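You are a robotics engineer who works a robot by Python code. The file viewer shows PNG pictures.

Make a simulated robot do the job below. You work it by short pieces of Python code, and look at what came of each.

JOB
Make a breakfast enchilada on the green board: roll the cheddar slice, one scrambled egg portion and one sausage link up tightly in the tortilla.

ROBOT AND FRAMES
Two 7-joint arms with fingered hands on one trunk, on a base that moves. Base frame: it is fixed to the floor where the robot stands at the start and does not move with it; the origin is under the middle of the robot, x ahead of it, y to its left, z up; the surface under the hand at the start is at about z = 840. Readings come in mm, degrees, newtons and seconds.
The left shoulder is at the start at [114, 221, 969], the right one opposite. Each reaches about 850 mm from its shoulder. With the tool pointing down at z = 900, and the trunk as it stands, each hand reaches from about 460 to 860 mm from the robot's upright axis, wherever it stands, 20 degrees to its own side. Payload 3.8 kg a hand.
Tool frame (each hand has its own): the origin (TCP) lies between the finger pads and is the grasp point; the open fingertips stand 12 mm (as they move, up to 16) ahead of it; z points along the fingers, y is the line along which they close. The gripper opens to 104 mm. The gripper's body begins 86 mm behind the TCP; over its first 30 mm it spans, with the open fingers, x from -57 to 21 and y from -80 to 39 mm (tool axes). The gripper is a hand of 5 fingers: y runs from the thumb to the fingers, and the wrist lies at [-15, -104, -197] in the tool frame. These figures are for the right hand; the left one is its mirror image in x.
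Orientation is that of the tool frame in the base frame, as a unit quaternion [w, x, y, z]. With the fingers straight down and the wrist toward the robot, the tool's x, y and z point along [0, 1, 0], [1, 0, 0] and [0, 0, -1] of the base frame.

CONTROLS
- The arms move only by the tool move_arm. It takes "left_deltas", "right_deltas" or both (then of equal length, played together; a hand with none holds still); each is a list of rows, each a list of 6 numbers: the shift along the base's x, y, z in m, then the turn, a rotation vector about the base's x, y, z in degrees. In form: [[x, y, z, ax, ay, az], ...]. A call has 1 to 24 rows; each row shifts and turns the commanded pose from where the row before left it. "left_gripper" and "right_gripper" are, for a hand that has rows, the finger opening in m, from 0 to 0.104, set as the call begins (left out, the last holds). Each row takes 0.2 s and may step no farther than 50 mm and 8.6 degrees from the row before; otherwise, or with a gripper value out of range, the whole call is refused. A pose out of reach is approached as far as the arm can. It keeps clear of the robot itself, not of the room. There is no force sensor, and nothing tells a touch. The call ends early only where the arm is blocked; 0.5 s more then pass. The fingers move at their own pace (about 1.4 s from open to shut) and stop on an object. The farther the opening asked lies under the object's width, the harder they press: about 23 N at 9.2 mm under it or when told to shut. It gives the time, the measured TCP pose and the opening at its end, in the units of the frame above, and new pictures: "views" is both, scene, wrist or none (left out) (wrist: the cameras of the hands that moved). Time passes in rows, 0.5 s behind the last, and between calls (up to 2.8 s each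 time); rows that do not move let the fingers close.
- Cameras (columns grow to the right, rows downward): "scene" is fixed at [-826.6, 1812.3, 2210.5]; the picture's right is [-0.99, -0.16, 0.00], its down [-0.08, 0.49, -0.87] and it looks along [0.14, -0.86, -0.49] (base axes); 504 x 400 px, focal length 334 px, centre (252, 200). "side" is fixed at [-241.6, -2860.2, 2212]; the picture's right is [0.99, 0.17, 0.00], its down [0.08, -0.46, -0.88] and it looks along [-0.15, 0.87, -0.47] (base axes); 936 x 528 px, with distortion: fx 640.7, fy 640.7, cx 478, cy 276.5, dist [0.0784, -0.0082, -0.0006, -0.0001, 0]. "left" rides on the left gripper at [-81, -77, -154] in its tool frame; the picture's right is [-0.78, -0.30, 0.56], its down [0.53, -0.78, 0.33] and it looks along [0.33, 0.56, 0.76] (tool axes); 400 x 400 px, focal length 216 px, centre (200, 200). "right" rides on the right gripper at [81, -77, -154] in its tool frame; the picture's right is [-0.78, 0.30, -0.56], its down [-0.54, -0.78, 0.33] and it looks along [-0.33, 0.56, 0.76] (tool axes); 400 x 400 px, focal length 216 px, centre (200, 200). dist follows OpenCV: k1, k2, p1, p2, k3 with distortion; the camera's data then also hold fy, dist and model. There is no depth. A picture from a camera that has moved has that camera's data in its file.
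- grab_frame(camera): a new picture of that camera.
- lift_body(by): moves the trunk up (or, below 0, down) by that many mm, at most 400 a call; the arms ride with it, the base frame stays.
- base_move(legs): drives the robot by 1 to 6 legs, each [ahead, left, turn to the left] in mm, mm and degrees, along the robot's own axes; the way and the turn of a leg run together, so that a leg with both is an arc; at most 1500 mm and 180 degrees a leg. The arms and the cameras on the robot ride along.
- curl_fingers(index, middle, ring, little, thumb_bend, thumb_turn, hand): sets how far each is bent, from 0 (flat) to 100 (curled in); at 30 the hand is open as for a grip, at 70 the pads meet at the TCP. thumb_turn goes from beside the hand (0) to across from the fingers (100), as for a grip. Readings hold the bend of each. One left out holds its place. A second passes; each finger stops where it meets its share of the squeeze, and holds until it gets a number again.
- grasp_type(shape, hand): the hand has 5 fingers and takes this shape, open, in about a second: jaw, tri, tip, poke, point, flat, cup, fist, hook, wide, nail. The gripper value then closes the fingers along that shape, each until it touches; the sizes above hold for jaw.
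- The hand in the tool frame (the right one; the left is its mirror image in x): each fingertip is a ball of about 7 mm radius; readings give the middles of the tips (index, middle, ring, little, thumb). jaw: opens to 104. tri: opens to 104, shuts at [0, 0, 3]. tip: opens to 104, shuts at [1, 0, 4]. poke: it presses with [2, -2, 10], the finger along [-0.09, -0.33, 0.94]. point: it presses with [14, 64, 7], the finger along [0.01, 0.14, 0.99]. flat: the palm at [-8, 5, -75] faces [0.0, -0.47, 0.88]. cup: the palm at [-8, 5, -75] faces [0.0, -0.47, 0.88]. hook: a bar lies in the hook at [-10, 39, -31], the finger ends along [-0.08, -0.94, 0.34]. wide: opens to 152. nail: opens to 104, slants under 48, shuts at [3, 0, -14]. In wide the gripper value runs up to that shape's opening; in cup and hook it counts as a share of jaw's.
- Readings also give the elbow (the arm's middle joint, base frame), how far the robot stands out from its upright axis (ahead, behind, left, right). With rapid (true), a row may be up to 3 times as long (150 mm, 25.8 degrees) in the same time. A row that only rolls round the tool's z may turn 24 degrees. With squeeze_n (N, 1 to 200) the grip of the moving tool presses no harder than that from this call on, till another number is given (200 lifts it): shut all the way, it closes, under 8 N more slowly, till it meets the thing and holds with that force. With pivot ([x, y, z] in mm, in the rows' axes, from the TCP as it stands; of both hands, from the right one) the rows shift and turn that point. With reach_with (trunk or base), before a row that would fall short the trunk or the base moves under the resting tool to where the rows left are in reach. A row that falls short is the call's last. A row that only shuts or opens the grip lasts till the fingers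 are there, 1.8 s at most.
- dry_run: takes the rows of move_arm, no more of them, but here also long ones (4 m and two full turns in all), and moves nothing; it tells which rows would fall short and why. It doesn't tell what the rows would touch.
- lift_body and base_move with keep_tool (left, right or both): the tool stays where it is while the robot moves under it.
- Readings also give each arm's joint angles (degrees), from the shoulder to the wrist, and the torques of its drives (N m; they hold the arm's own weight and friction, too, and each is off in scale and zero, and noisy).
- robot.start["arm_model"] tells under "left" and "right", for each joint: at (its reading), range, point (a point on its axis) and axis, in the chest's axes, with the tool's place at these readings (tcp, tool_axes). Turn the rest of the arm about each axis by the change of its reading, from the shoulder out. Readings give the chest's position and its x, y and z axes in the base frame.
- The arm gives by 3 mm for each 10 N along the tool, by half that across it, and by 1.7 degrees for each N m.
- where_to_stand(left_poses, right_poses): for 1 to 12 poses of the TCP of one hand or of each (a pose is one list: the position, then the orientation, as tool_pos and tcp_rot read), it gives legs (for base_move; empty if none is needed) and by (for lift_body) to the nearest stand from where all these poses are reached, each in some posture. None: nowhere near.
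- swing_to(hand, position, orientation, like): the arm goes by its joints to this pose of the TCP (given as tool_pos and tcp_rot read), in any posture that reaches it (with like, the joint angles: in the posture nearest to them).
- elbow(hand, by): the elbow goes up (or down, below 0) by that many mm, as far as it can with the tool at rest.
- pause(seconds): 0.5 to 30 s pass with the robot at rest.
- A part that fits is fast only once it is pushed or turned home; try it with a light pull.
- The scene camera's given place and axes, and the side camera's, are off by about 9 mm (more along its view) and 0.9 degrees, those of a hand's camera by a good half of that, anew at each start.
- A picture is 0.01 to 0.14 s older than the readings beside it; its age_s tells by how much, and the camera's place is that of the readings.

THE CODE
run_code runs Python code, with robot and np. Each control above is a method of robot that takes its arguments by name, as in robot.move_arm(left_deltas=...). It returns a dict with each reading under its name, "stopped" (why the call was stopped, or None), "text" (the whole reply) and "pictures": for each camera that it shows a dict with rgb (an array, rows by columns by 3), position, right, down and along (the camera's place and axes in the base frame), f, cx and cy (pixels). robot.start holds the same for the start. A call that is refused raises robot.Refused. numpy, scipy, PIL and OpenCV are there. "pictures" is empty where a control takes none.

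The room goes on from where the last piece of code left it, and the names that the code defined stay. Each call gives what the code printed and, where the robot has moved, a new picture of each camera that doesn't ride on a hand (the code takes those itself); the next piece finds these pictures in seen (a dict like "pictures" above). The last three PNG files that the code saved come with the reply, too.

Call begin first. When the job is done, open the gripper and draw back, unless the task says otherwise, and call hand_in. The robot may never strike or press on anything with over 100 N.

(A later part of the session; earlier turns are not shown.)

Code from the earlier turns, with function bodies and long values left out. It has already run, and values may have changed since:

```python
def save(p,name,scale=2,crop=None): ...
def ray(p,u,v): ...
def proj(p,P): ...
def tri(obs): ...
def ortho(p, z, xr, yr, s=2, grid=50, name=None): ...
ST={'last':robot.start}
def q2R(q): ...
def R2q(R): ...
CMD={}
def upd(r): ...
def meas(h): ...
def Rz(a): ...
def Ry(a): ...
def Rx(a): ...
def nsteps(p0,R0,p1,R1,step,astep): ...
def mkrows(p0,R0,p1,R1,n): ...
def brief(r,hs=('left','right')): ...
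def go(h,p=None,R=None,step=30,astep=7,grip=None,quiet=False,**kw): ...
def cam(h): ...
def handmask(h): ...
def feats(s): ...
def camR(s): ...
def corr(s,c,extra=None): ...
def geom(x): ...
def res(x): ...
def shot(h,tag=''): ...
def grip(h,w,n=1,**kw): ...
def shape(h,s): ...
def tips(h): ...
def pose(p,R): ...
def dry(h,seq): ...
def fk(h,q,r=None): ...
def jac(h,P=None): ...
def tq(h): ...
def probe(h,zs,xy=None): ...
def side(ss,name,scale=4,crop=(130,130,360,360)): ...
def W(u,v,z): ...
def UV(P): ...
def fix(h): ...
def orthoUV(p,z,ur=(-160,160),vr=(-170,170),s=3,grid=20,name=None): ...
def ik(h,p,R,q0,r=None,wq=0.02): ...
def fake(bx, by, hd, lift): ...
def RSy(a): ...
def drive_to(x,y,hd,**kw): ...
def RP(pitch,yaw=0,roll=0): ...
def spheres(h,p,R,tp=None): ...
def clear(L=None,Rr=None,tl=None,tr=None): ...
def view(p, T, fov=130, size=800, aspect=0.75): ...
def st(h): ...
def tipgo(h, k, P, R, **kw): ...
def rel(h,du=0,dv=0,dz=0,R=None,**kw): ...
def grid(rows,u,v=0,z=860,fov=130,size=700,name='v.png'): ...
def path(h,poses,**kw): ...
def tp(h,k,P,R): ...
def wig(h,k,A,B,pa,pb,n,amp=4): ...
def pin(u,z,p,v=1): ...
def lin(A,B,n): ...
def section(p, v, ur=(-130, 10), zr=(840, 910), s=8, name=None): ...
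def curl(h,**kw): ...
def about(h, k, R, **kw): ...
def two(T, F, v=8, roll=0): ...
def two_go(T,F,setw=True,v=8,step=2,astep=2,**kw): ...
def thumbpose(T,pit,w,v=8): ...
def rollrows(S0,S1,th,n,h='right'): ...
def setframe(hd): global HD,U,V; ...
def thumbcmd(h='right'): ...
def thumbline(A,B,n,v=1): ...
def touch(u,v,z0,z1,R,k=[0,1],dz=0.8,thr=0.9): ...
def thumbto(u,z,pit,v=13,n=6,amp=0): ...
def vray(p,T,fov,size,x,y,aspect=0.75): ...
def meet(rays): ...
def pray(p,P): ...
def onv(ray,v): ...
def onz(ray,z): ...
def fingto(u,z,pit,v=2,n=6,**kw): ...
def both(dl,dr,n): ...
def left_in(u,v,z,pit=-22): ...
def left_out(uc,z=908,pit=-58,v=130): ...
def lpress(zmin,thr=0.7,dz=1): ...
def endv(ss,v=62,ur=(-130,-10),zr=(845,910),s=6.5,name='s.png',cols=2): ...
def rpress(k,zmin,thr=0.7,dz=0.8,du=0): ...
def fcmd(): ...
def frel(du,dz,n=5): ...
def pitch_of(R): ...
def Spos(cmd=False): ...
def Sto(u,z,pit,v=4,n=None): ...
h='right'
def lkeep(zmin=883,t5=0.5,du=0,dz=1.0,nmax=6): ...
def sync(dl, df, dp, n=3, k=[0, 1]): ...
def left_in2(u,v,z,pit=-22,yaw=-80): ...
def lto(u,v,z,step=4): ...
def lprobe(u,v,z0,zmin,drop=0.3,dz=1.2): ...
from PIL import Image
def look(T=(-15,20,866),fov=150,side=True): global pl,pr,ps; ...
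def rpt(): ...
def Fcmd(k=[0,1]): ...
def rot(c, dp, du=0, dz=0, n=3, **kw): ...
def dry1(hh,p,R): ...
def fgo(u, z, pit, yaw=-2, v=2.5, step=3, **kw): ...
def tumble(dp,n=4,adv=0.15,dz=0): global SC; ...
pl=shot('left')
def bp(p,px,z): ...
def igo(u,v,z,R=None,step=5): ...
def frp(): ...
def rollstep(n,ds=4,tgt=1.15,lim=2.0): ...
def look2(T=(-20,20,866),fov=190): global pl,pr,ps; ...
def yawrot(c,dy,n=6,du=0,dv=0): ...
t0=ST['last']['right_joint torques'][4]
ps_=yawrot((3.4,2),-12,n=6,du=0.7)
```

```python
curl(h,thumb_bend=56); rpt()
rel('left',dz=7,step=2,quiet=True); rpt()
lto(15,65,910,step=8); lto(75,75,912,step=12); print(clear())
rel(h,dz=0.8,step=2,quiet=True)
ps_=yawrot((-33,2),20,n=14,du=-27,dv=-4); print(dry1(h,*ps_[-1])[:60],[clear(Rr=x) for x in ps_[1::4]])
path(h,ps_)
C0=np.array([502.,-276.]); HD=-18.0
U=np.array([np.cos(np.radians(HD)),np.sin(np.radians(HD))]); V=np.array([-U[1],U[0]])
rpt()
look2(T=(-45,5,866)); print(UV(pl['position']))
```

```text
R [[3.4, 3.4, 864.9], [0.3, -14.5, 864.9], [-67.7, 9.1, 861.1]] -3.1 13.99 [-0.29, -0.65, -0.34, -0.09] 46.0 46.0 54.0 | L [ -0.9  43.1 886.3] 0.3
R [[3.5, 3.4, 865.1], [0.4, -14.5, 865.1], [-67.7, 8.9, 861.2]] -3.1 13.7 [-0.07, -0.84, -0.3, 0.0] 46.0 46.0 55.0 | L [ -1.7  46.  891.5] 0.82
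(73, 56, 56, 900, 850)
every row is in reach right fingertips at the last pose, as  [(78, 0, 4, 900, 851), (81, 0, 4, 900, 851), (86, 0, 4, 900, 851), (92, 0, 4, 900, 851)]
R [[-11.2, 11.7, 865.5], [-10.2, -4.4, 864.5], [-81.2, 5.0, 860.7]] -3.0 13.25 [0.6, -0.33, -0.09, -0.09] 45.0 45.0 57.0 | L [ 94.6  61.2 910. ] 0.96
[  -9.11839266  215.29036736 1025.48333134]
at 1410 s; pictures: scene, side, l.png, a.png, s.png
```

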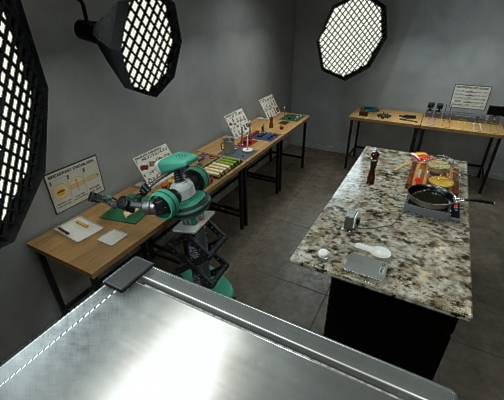

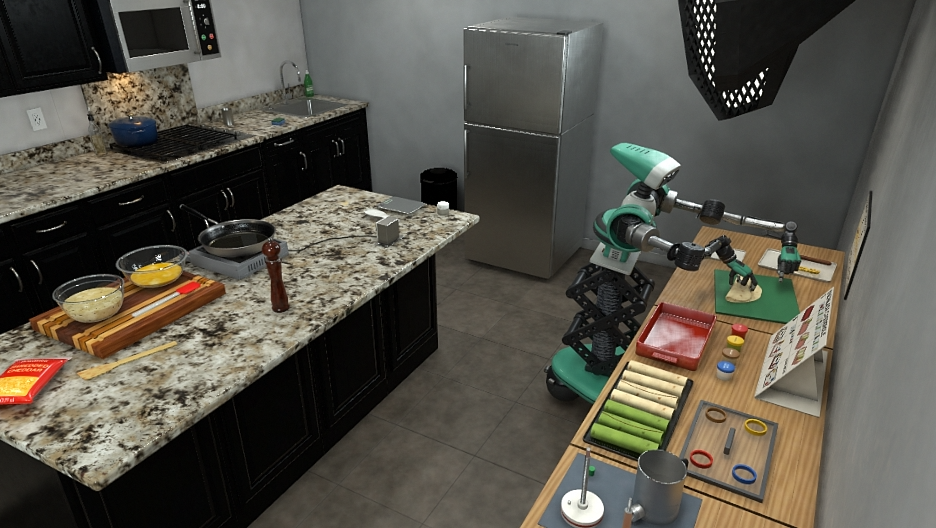

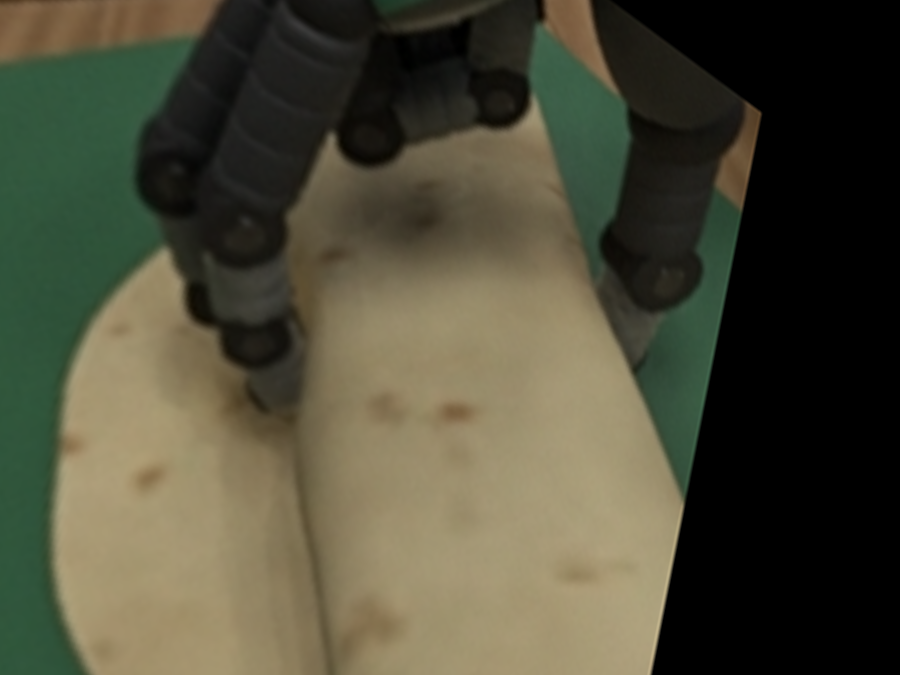

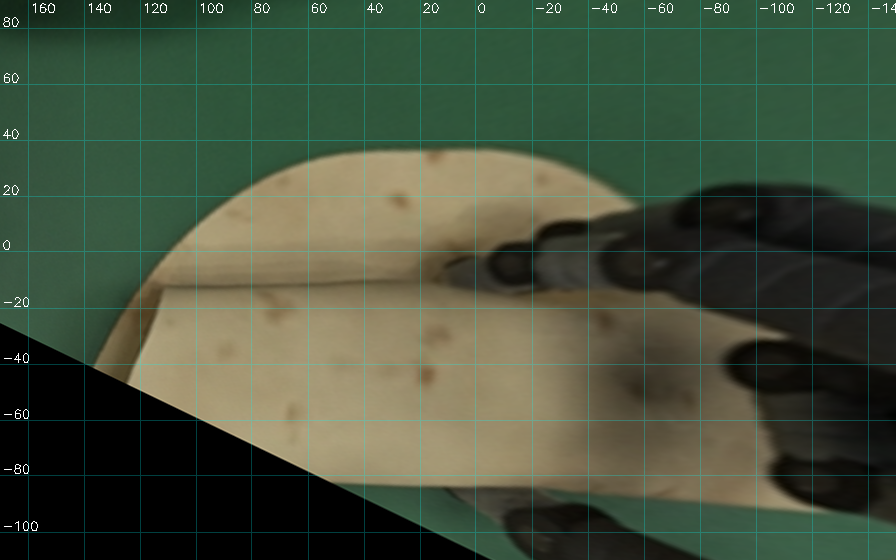

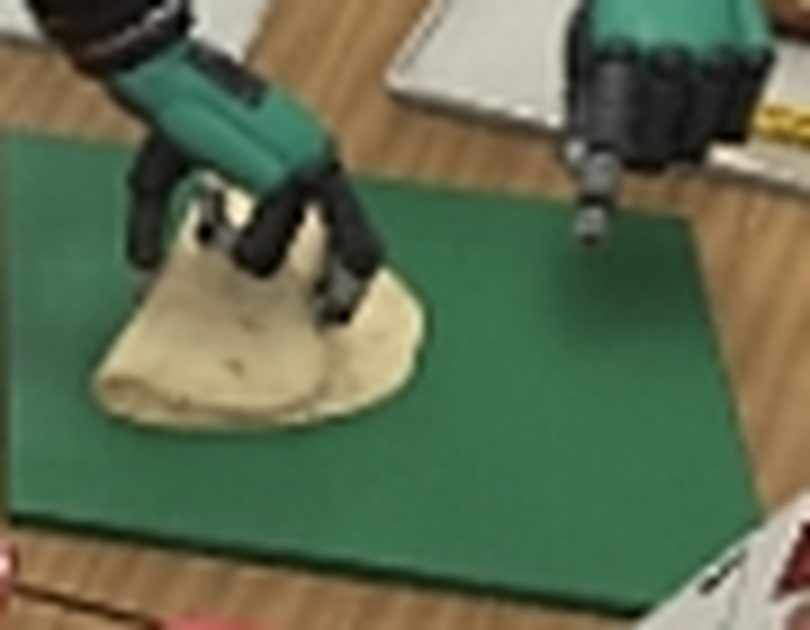

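```python
Rl=CMD['left'][1]
for P in ((34,35,880),(30,18,868),(28,13,860)):
    print(P,clear(L=tp('left',0,W(*P),Rl)))
lto(50,45,895,step=12); lto(34,35,880,step=6); lto(30,18,867,step=5); lto(28.5,14,864,step=3)
lkeep(zmin=857,t5=0.0,dz=1.5,nmax=10)
rpt(); print(clear())
t0=ST['last']['right_joint torques'][4]
for i in range(5):
    rel(h,du=-2,step=2,quiet=True); rpt()
    if ST['last']['right_joint torques'][4]-t0>0.35: break
look(T=(-35,10,866))
```

```text
(34, 35, 880) (30, 2, 4, 870, 850)
(30, 18, 868) (18, 4, 4, 858, 850)
(28, 13, 860) (16, 4, 4, 850, 850)
[([28.6, 15.0, 865.6], 16.05, 0.88), ([28.4, 14.0, 863.7], 15.89, 0.8), ([29.3, 14.7, 862.4], 15.72, 0.81), ([29.3, 13.3, 861.7], 15.96, 0.79), ([29.0, 15.2, 858.9], 14.59, 0.59), ([29.0, 14.9, 859.3], 14.77, 0.34), ([29.0, 14.4, 858.0], 12.93, 0.04), ([29.0, 14.9, 858.4], 11.66, -0.31)]
R [[-11.2, 12.5, 865.9], [-10.2, -3.6, 864.9], [-81.9, 6.0, 862.4]] -3.3 13.7 [0.71, -0.66, 0.06, -0.01] 46.0 45.0 49.0 | L [ 29.   14.9 858.4] -0.31
(19, 4, 4, 843, 852)
R [[-14.3, 10.9, 864.4], [-13.3, -5.2, 863.4], [-85.0, 4.5, 860.9]] -3.3 13.48 [0.49, -0.47, -0.08, 0.0] 46.0 45.0 49.0 | L [ 29.2  14.8 858. ] -0.35
R [[-15.2, 10.6, 865.6], [-14.2, -5.4, 864.6], [-85.9, 4.2, 862.1]] -3.3 14.43 [0.9, -0.6, -0.11, 0.02] 46.0 45.0 49.0 | L [ 29.5  15.2 858.4] -0.35
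R [[-16.7, 10.9, 867.1], [-15.7, -5.2, 866.1], [-87.4, 4.5, 863.4]] -3.4 13.54 [0.96, -0.49, -0.15, 0.04] 45.0 45.0 49.0 | L [ 28.8  15.3 858.4] -0.53
R [[-20.6, 11.5, 866.5], [-19.6, -4.6, 865.5], [-91.3, 5.1, 863.0]] -3.3 13.93 [1.05, -0.43, -0.04, -0.02] 45.0 45.0 49.0 | L [ 28.8  15.1 858.7] -0.67
R [[-22.1, 11.2, 866.0], [-21.1, -4.9, 865.0], [-92.8, 4.8, 862.3]] -3.4 13.28 [1.34, -0.44, -0.12, -0.01] 45.0 45.0 49.0 | L [ 28.8  15.  858.5] -0.57
at 1424 s; pictures: scene, side, r.png, l.png, s.png
```

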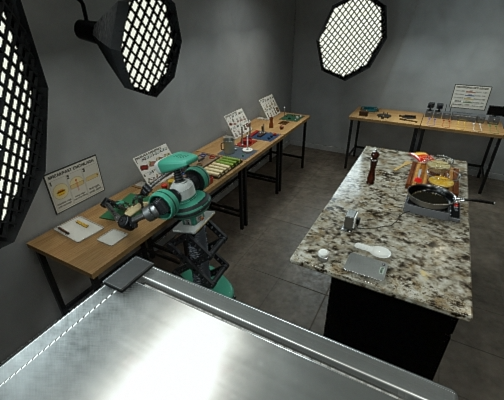

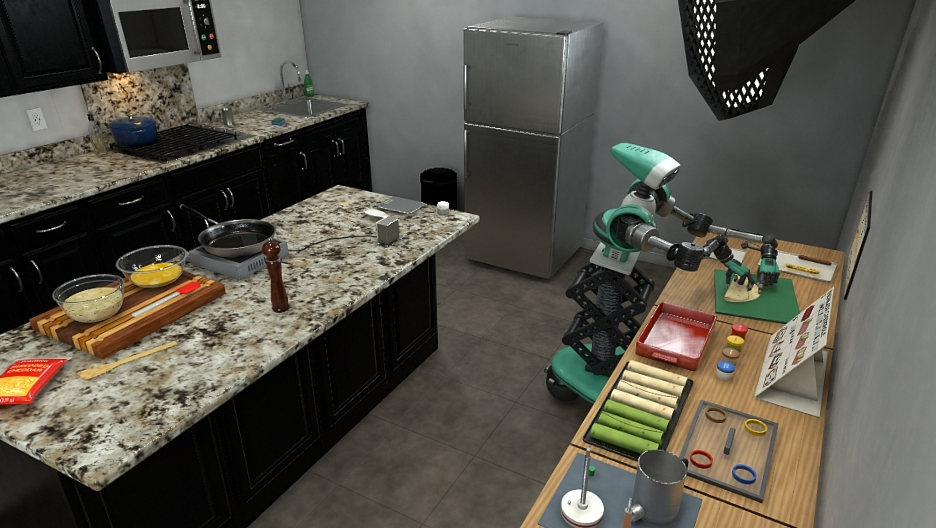

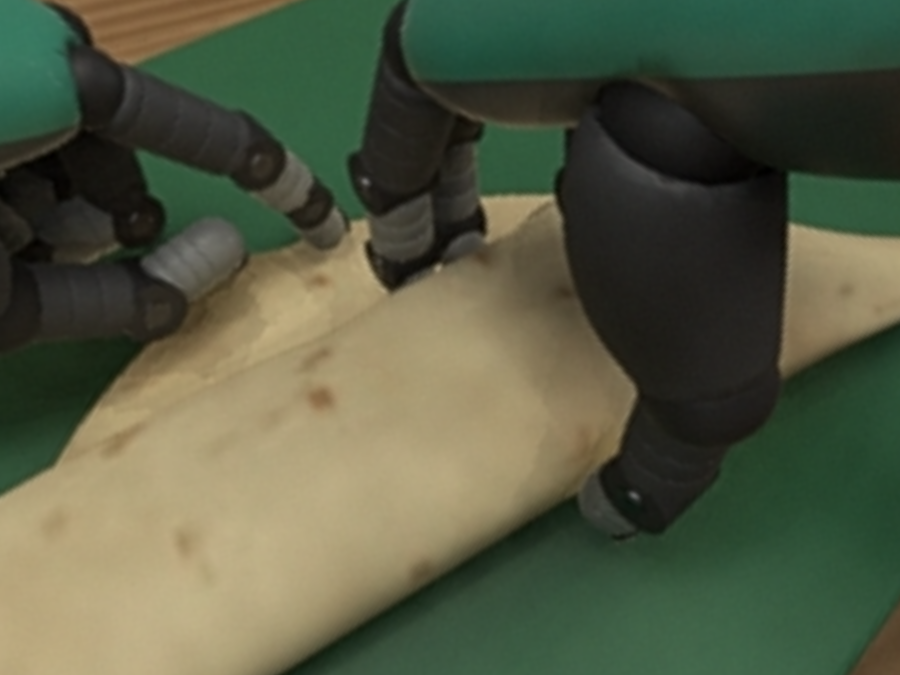

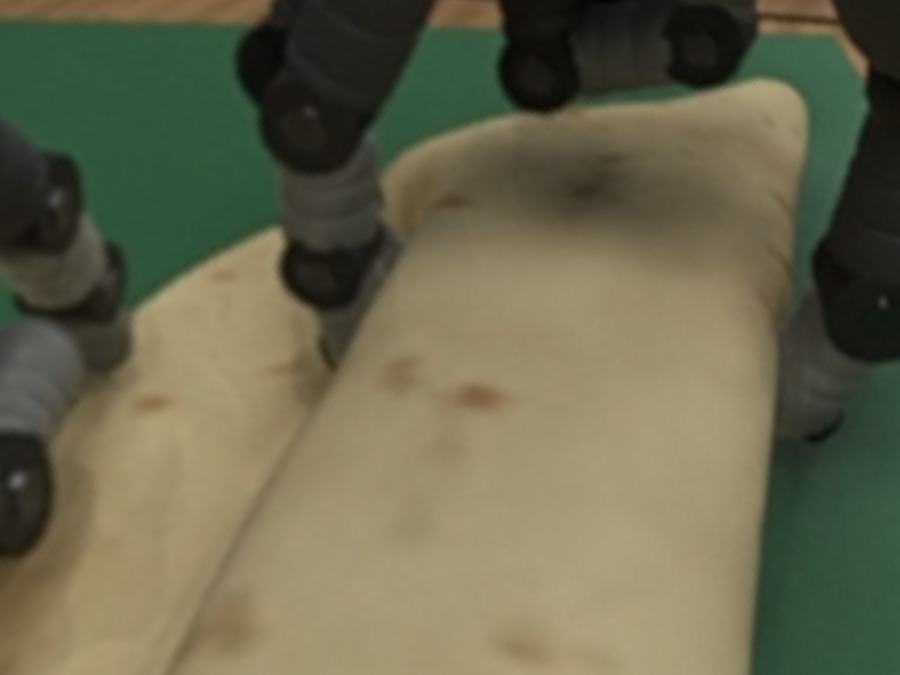

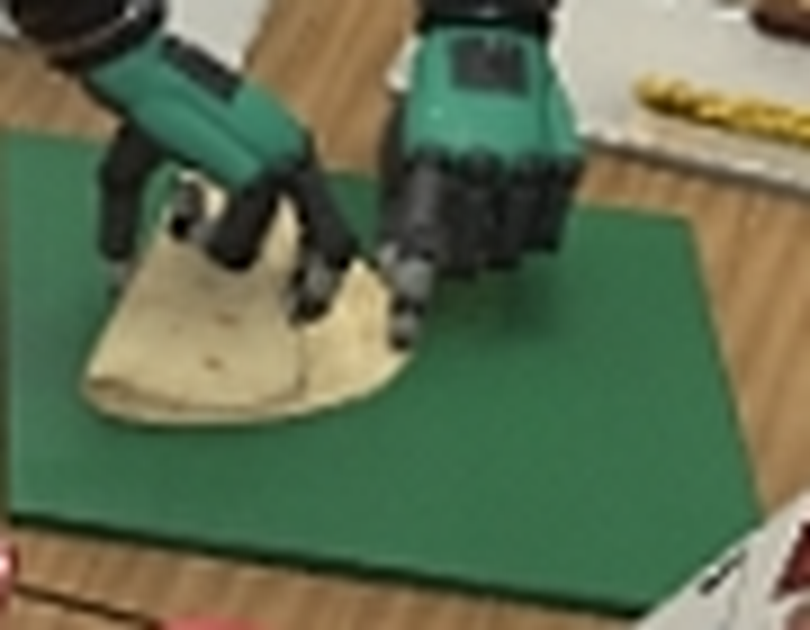

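```python
curl(h,thumb_bend=44); rpt()
curl(h,thumb_bend=41); rpt()
for i in range(6):
    rel(h,du=-2,dz=-0.3,step=2,quiet=True); rpt()
    if ST['last']['right_joint torques'][4]>-0.12: break
look(T=(-45,10,866))
```

```text
R [[-23.6, 12.4, 865.2], [-24.2, -5.0, 865.6], [-101.3, 6.1, 862.5]] -3.3 13.28 [1.04, -0.41, 0.05, -0.01] 47.0 47.0 44.0 | L [ 27.8  14.9 859.3] -0.6
R [[-23.5, 12.1, 865.0], [-24.1, -5.3, 865.4], [-106.1, 5.7, 861.5]] -3.3 13.3 [1.17, -0.44, 0.01, -0.03] 47.0 47.0 41.0 | L [ 28.2  14.4 859.3] -0.58
R [[-23.8, 11.3, 864.9], [-24.4, -6.2, 865.3], [-106.3, 4.9, 861.4]] -3.3 12.86 [1.37, -0.32, 0.01, -0.02] 47.0 47.0 41.0 | L [ 28.1  14.3 859.3] -0.6
R [[-28.3, 10.2, 864.3], [-29.1, -6.5, 864.7], [-111.0, 4.8, 861.0]] -3.2 12.18 [1.05, -0.11, 0.05, -0.02] 46.0 47.0 41.0 | L [ 28.2  14.6 859.7] -0.55
at 1428 s; pictures: scene, side, r.png, l.png, s.png
```

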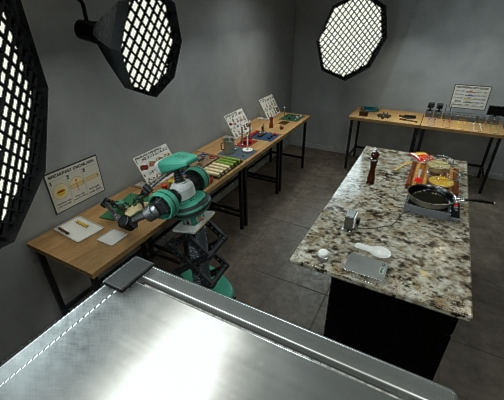

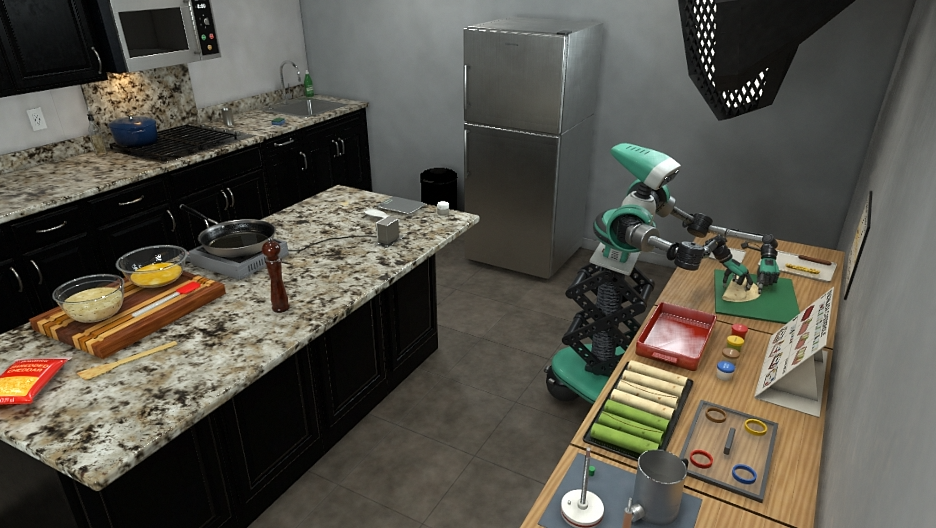

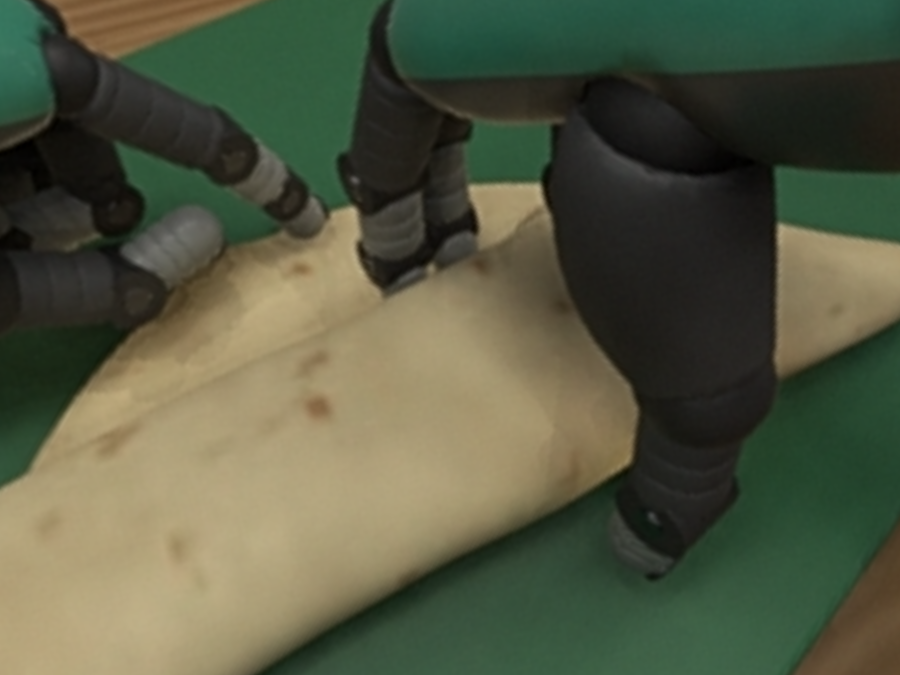

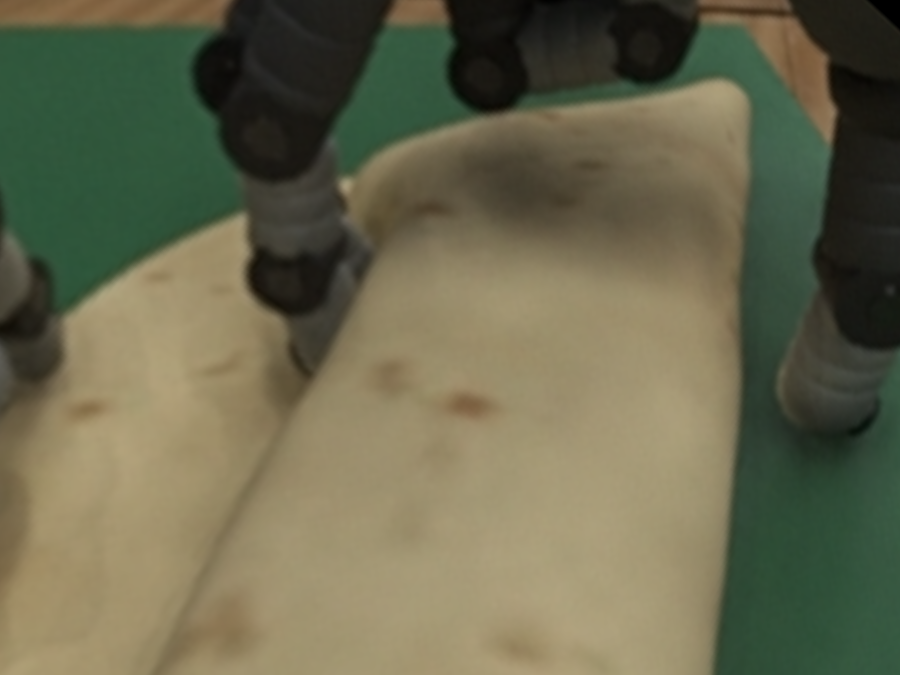

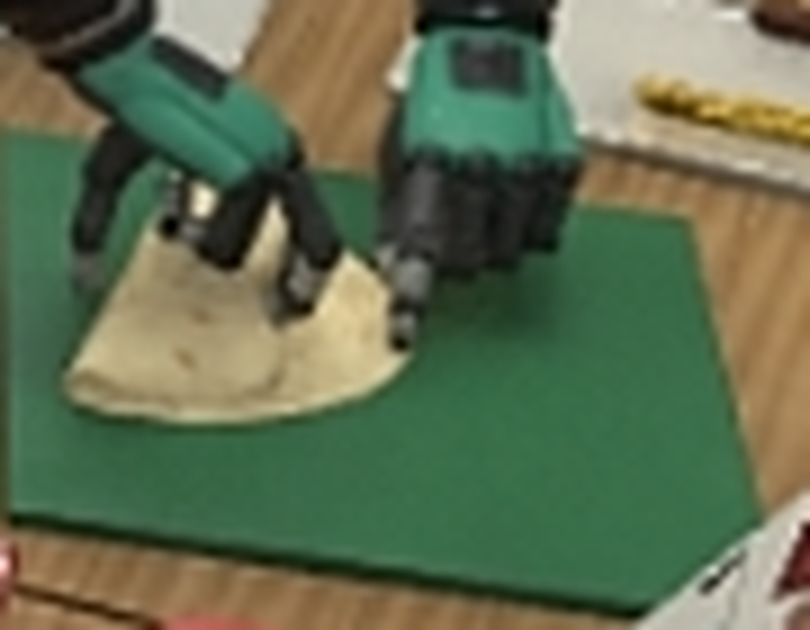

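```python
for b in (47,52,55):
    curl(h,thumb_bend=b); rpt()
rel(h,du=3,step=1.5,quiet=True); rpt()
rel('left',du=1,dz=10,step=3,quiet=True); rpt()
lto(28,32,880,step=6); lto(15,52,902,step=7); lto(-20,52,906,step=8)
F=UV(tips(h))[[0,1]].mean(0)
rot((F[0]-20,867),9,du=2,n=3)
F=UV(tips(h))[[0,1]].mean(0); uS=F[0]-19.5; print(uS)
lto(uS,44,903,step=8)
P=lprobe(uS,37,894,882,drop=0.4,dz=1.5)
rpt()
look(T=(-50,10,866))
```

```text
R [[-28.6, 10.3, 864.2], [-29.3, -6.4, 864.6], [-103.6, 5.1, 861.6]] -3.3 12.6 [1.47, -0.11, 0.05, -0.03] 46.0 47.0 45.0 | L [ 28.   14.7 859.9] -0.67
R [[-28.8, 10.1, 864.2], [-29.6, -6.6, 864.6], [-99.9, 4.9, 861.7]] -3.3 12.67 [0.91, -0.4, 0.2, 0.0] 46.0 47.0 51.0 | L [ 27.9  14.4 859.3] -0.52
R [[-26.8, 10.7, 864.8], [-28.9, -6.3, 864.6], [-100.3, 4.5, 860.9]] -3.3 13.17 [0.65, -0.54, -0.1, -0.02] 46.0 46.0 53.0 | L [ 28.   13.7 858.6] -0.74
R [[-24.0, 11.7, 865.1], [-26.1, -5.3, 864.9], [-97.5, 5.5, 861.3]] -3.3 13.48 [0.43, -0.67, 0.02, -0.01] 46.0 46.0 53.0 | L [ 27.9  14.  859. ] -0.66
R [[-25.3, 11.3, 865.5], [-25.7, -5.3, 865.0], [-97.1, 5.3, 861.3]] -3.1 13.61 [-0.1, -0.84, -0.2, -0.03] 46.0 47.0 53.0 | L [ 30.2  18.8 861.3] 0.73
R [[-22.4, 12.2, 862.1], [-22.7, -5.0, 862.1], [-94.1, 6.4, 869.0]] 5.8 13.8 [0.7, -0.33, 0.01, 0.01] 46.0 46.0 54.0 | L [-20.1  50.7 906. ] 0.77
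-42.06398159300496
-42.06398159300496 [(-41.8, 891.2, -0.08), (-42.3, 890.9, 0.03), (-42.3, 888.4, 0.09), (-42.7, 888.1, 0.26), (-43.2, 888.4, 0.48)]
R [[-22.7, 12.3, 862.1], [-22.9, -4.9, 862.1], [-94.3, 6.4, 868.9]] 5.7 13.51 [0.55, -0.19, 0.02, -0.03] 46.0 46.0 54.0 | L [-43.2  37.8 888.4] 0.22
at 1444 s; pictures: scene, side, r.png, l.png, s.png
```

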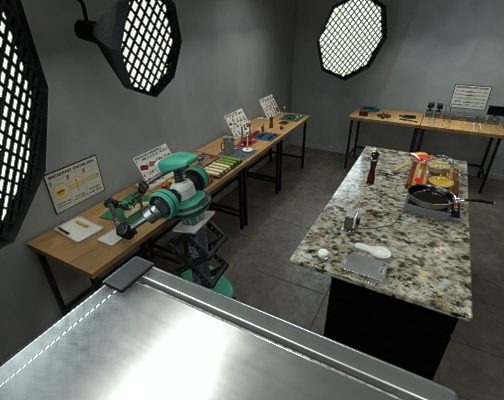

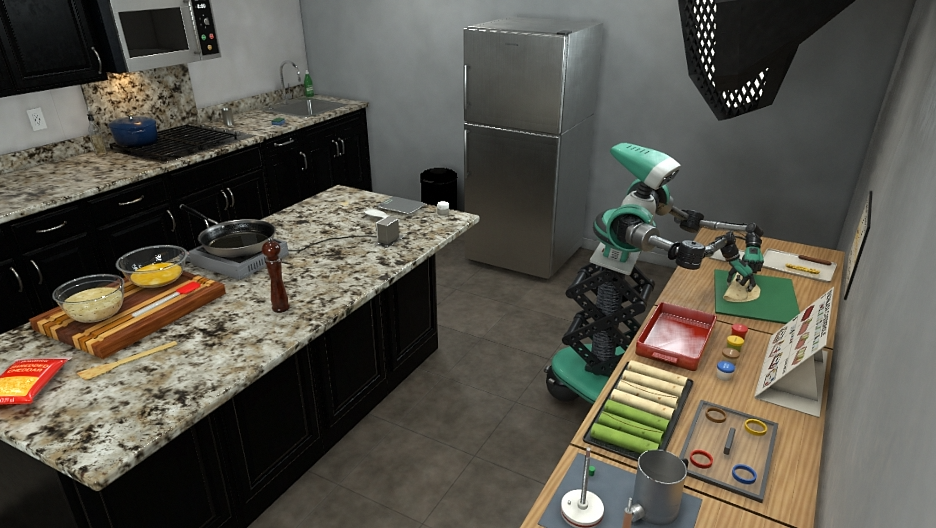

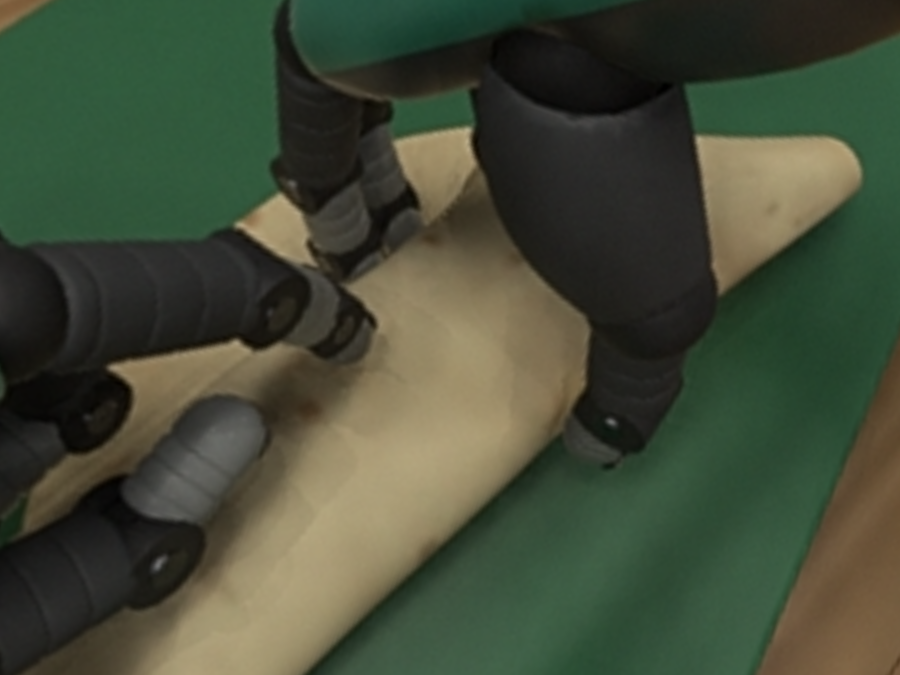

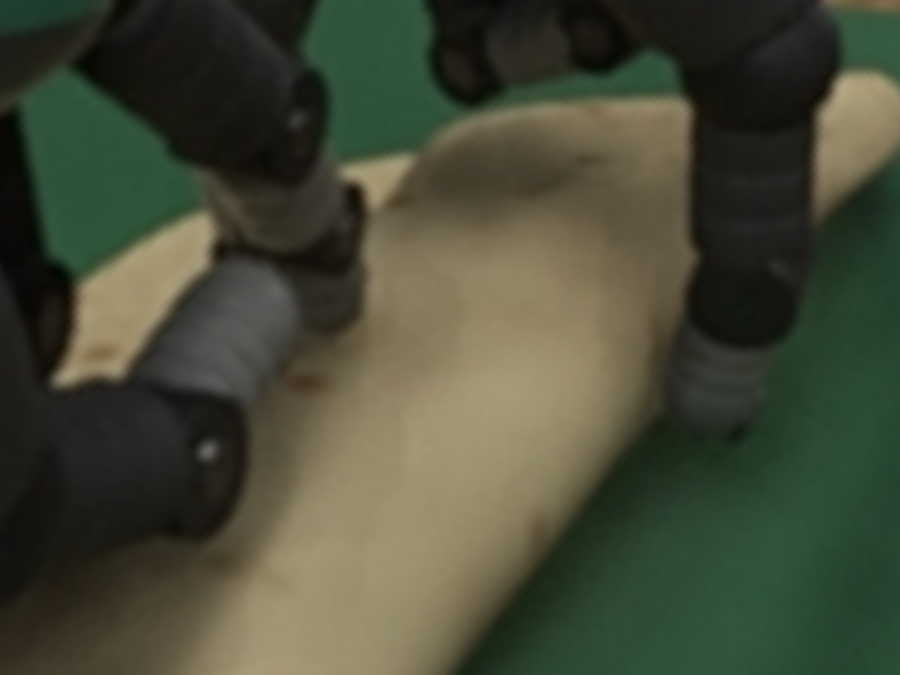

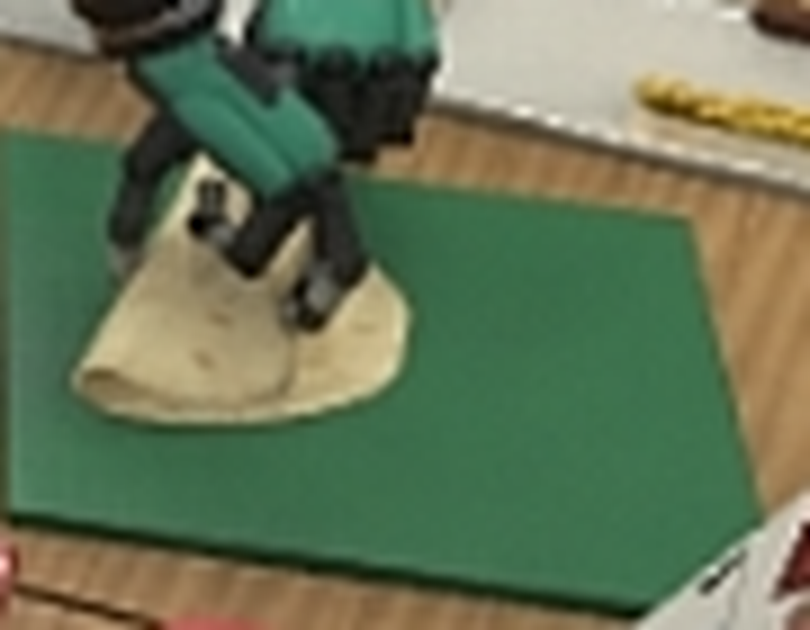

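```python
rel('left',dz=-0.8,step=2,quiet=True)
upd(robot.move_arm(right_deltas=[[0,0,0,0,0,0]],squeeze_n=12))
curl(h,thumb_bend=40); rpt()
rel(h,du=4,dz=1.5,step=2,quiet=True); rel(h,du=2,dz=12,step=3,quiet=True); rpt()
rel(h,dz=35,dv=-8,step=7,quiet=True); print(clear())
tg=(W(-130,-20,935),RP(-5,0)); print(clear(Rr=tg)); go(h,*tg,step=15,astep=4,quiet=True)
shape(h,'flat'); upd(robot.pause(seconds=1.0)); r=ST['last']; print(r['right_bend'],r['right_fingertips'])
curl(h,thumb_bend=0,thumb_turn=0); upd(robot.pause(seconds=1.0)); r=ST['last']; print(r['right_bend'],r['right_fingertips']); print(np.round(UV(tips(h)),1).tolist())
pr=shot('right'); pl=shot('left'); print(UV(pr['position']))
Image.fromarray(pr['rgb']).resize((900,900),Image.LANCZOS).save('r.png')
orthoUV(pr,866,ur=(-120,90),vr=(-160,170),s=2.8,name='a.png')
ps=robot.grab_frame(camera='side')['pictures']['side']
Image.fromarray(ps['rgb'][225:335,665:805]).resize((980,770),Image.LANCZOS).save('s.png')
```

```text
R [[-22.7, 12.1, 862.0], [-23.9, -4.6, 861.6], [-108.3, 7.5, 871.4]] 5.9 13.58 [0.86, -0.08, 0.02, -0.04] 47.0 47.0 41.0 | L [-43.7  37.2 886.9] -0.19
R [[-18.5, 12.3, 875.2], [-18.0, -5.2, 875.3], [-102.0, 7.0, 884.9]] 6.0 14.59 [0.08, -0.61, 0.01, 0.01] 48.0 48.0 41.0 | L [-44.   38.  887.8] -0.13
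(26, 1, 0, 874, 900)
(59, 4, 0, 874, 917)
[0.0, 0.0, 0.0, 2.0, 70.0, 0.0] [[13.0, 96.2, -24.9], [-10.5, 106.1, -19.2], [-33.2, 98.5, -24.9], [-55.5, 73.7, -33.2], [41.0, 57.4, -47.3]]
[0.0, 0.0, 0.0, 1.0, 32.0, 0.0] [[13.0, 96.2, -24.9], [-10.5, 106.1, -19.2], [-33.2, 98.5, -24.9], [-54.6, 73.7, -33.7], [106.9, -18.0, -74.8]]
[[-32.8, -7.2, 967.7], [-22.4, -30.7, 962.9], [-30.4, -53.4, 967.9], [-55.8, -74.9, 974.4], [-151.0, 86.4, 1007.5]]
[-221.97938257   62.16943886 1080.91611185]
at 1457 s; pictures: scene, side, r.png, a.png, s.png
```

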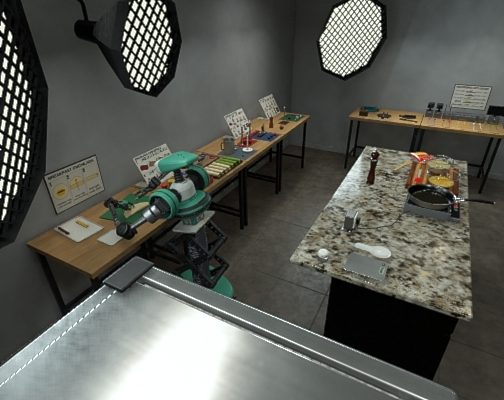

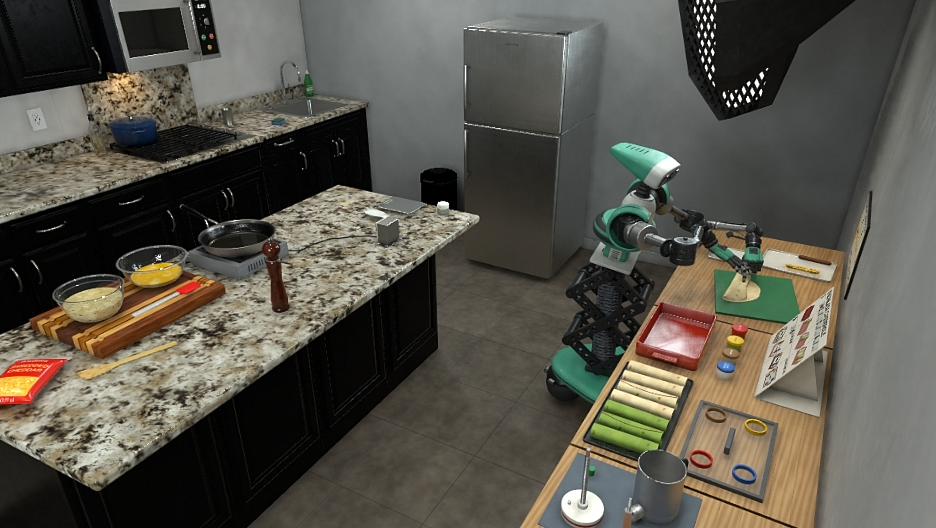

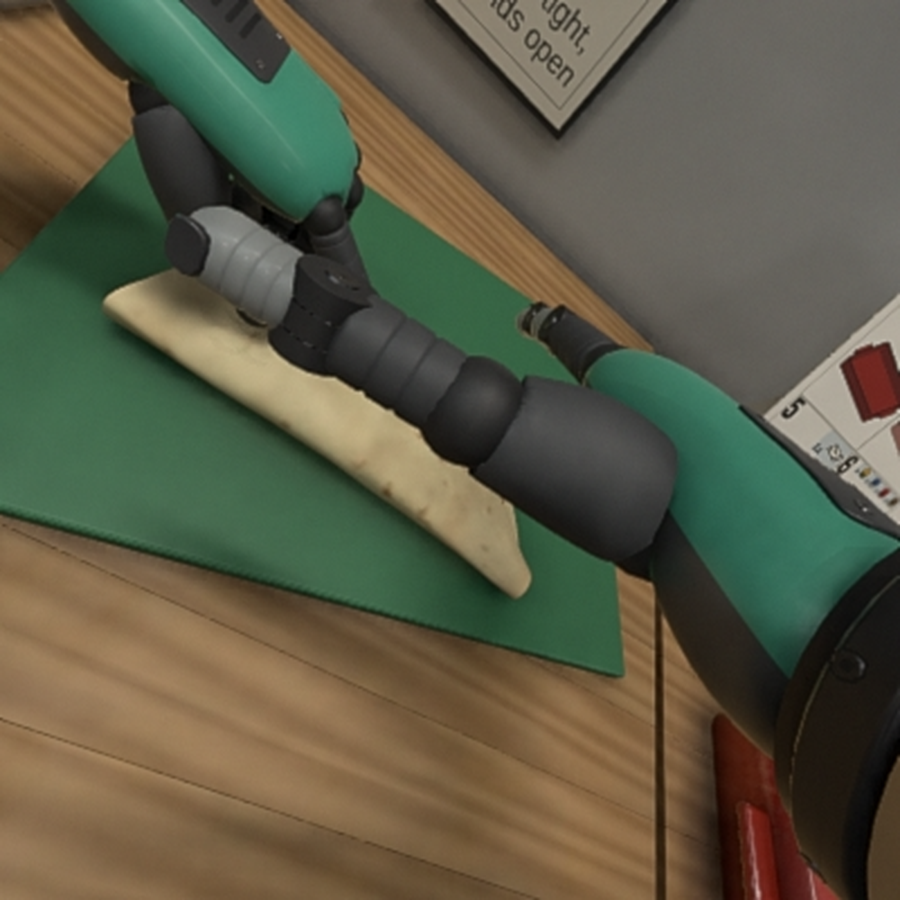

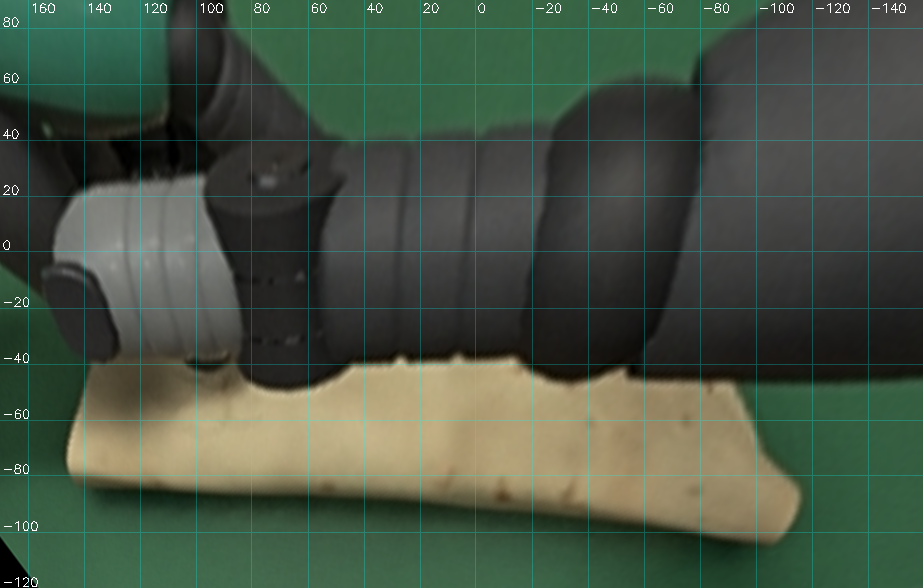

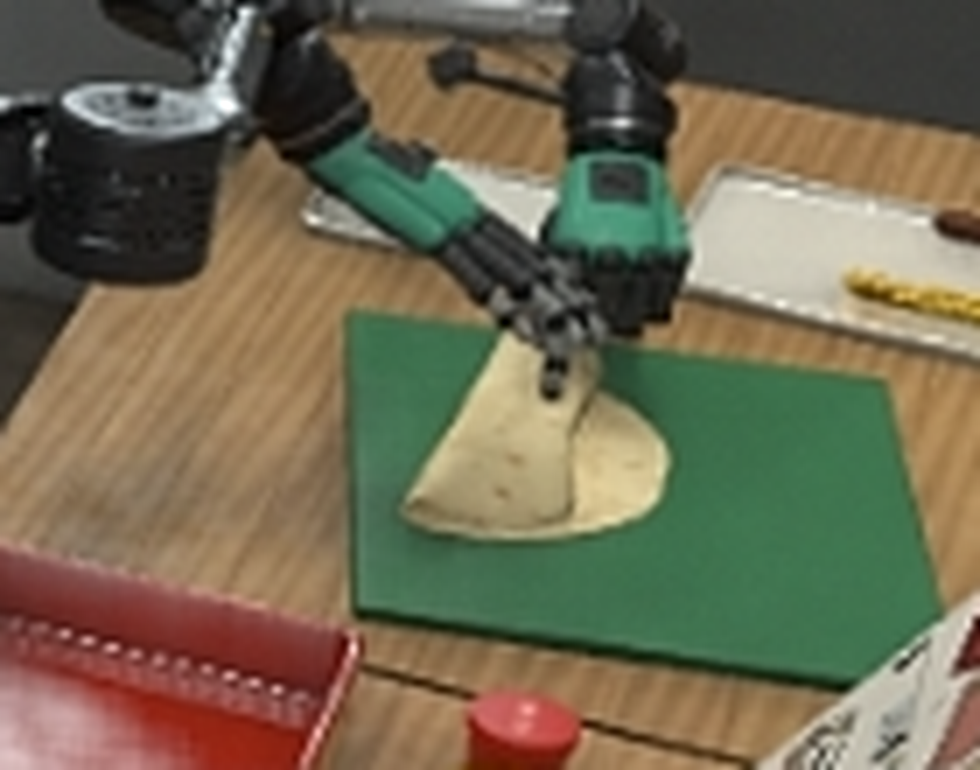

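```python
RF=RP(-13,-2); RD_=np.array([np.cos(np.radians(-2)),np.sin(np.radians(-2))])
t=np.array(ST['last']['right_fingertips'])
for z in (930,887):
    x=tp(h,0,W(-39,14,z),RF); print(clear(Rr=x),np.round(UV(x[0]+x[1].apply(t)),1).tolist(),dry1(h,*x)[:40])
igo(-42,10,930,R=RF,step=12); frp()
igo(-39,14,903,step=6); frp(); print(clear())
T5=[]
for i in range(3):
    rel(h,dz=-1.5,step=2,quiet=True); T5.append(ST['last']['right_joint torques'][4])
T0=np.mean(T5); print(T0,T5); igo(-39,14,895,step=3); frp()
for i in range(14):
    rel(h,dz=-1.3,step=2,quiet=True); frp()
    if ST['last']['right_joint torques'][4]-T0>0.65: break
look(T=(-50,10,872))
```

```text
(14, 4, 0, 874, 907) [[-39.0, 14.0, 930.0], [-28.9, -9.9, 926.7], [-38.4, -32.3, 930.5], [-65.2, -52.7, 933.5], [-158.1, 112.1, 952.9]] every row is in reach right fingertips a
(4, 0, 0, 874, 864) [[-39.0, 14.0, 887.0], [-28.9, -9.9, 883.7], [-38.4, -32.3, 887.5], [-65.2, -52.7, 890.5], [-158.1, 112.1, 909.9]] every row is in reach right fingertips a
idx [-41.7   9.1 929.2] mid [-31.6 -14.8 925.8] pit -13.0 t [-0.85, -0.27, 0.02] bend [0.0, 0.0, 0.0, 2.0] | L [-43.6  36.5 886.7] 0.07
idx [-39.7  15.2 903. ] mid [-29.6  -8.6 899.5] pit -12.9 t [-1.05, -0.46, 0.1] bend [0.0, 0.0, 0.0, 2.0] | L [-42.5  37.3 887.3] -0.03
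(7, 1, 0, 874, 881)
-0.9866666666666668 [-1.08, -0.99, -0.89]
idx [-38.   11.4 894.7] mid [-27.9 -12.4 891.3] pit -13.0 t [-0.89, -0.39, -0.04] bend [0.0, 0.0, 0.0, 1.0] | L [-42.8  36.8 886.8] 0.08
idx [-38.9  12.  894.3] mid [-28.8 -11.8 890.8] pit -12.9 t [-1.03, -0.49, 0.04] bend [0.0, 0.0, 0.0, 0.0] | L [-43.5  36.7 887.4] 0.04
idx [-40.1  13.9 892.1] mid [-30.  -10.  888.7] pit -13.0 t [-0.97, -0.39, 0.08] bend [0.0, 0.0, 0.0, 0.0] | L [-43.5  36.7 887.4] 0.06
idx [-40.2  12.4 891.1] mid [-30.1 -11.5 887.7] pit -13.0 t [-0.96, -0.33, 0.03] bend [0.0, 0.0, 0.0, 0.0] | L [-43.5  36.7 887.4] 0.06
idx [-38.2  11.8 889.2] mid [-28.2 -12.1 885.8] pit -13.0 t [-0.88, -0.48, 0.06] bend [0.0, 0.0, 0.0, 0.0] | L [-41.4  35.1 887.6] 0.01
idx [-36.7  12.  889.6] mid [-26.9 -10.5 885.8] pit -13.1 t [-0.89, -0.25, 0.04] bend [0.0, 0.0, 0.0, 0.0] | L [-42.2  37.6 887.6] 0.15
idx [-36.7  10.4 888.7] mid [-26.6 -12.5 884.7] pit -13.3 t [-0.71, -0.28, 0.03] bend [0.0, 0.0, 0.0, 0.0] | L [-42.3  37.4 887.6] 0.02
idx [-36.2  10.  889.3] mid [-26.8 -12.8 885.3] pit -13.3 t [-0.59, -0.23, 0.03] bend [0.0, 0.0, 0.0, 0.0] | L [-42.4  37.4 887.7] 0.03
idx [-36.9  12.5 888. ] mid [-26.2 -12.2 883.9] pit -13.5 t [-0.19, -0.16, -0.07] bend [0.0, 0.0, 0.0, 0.0] | L [-43.   36.5 887. ] 0.05
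at 1467 s; pictures: scene, side, r.png, l.png, s.png
```

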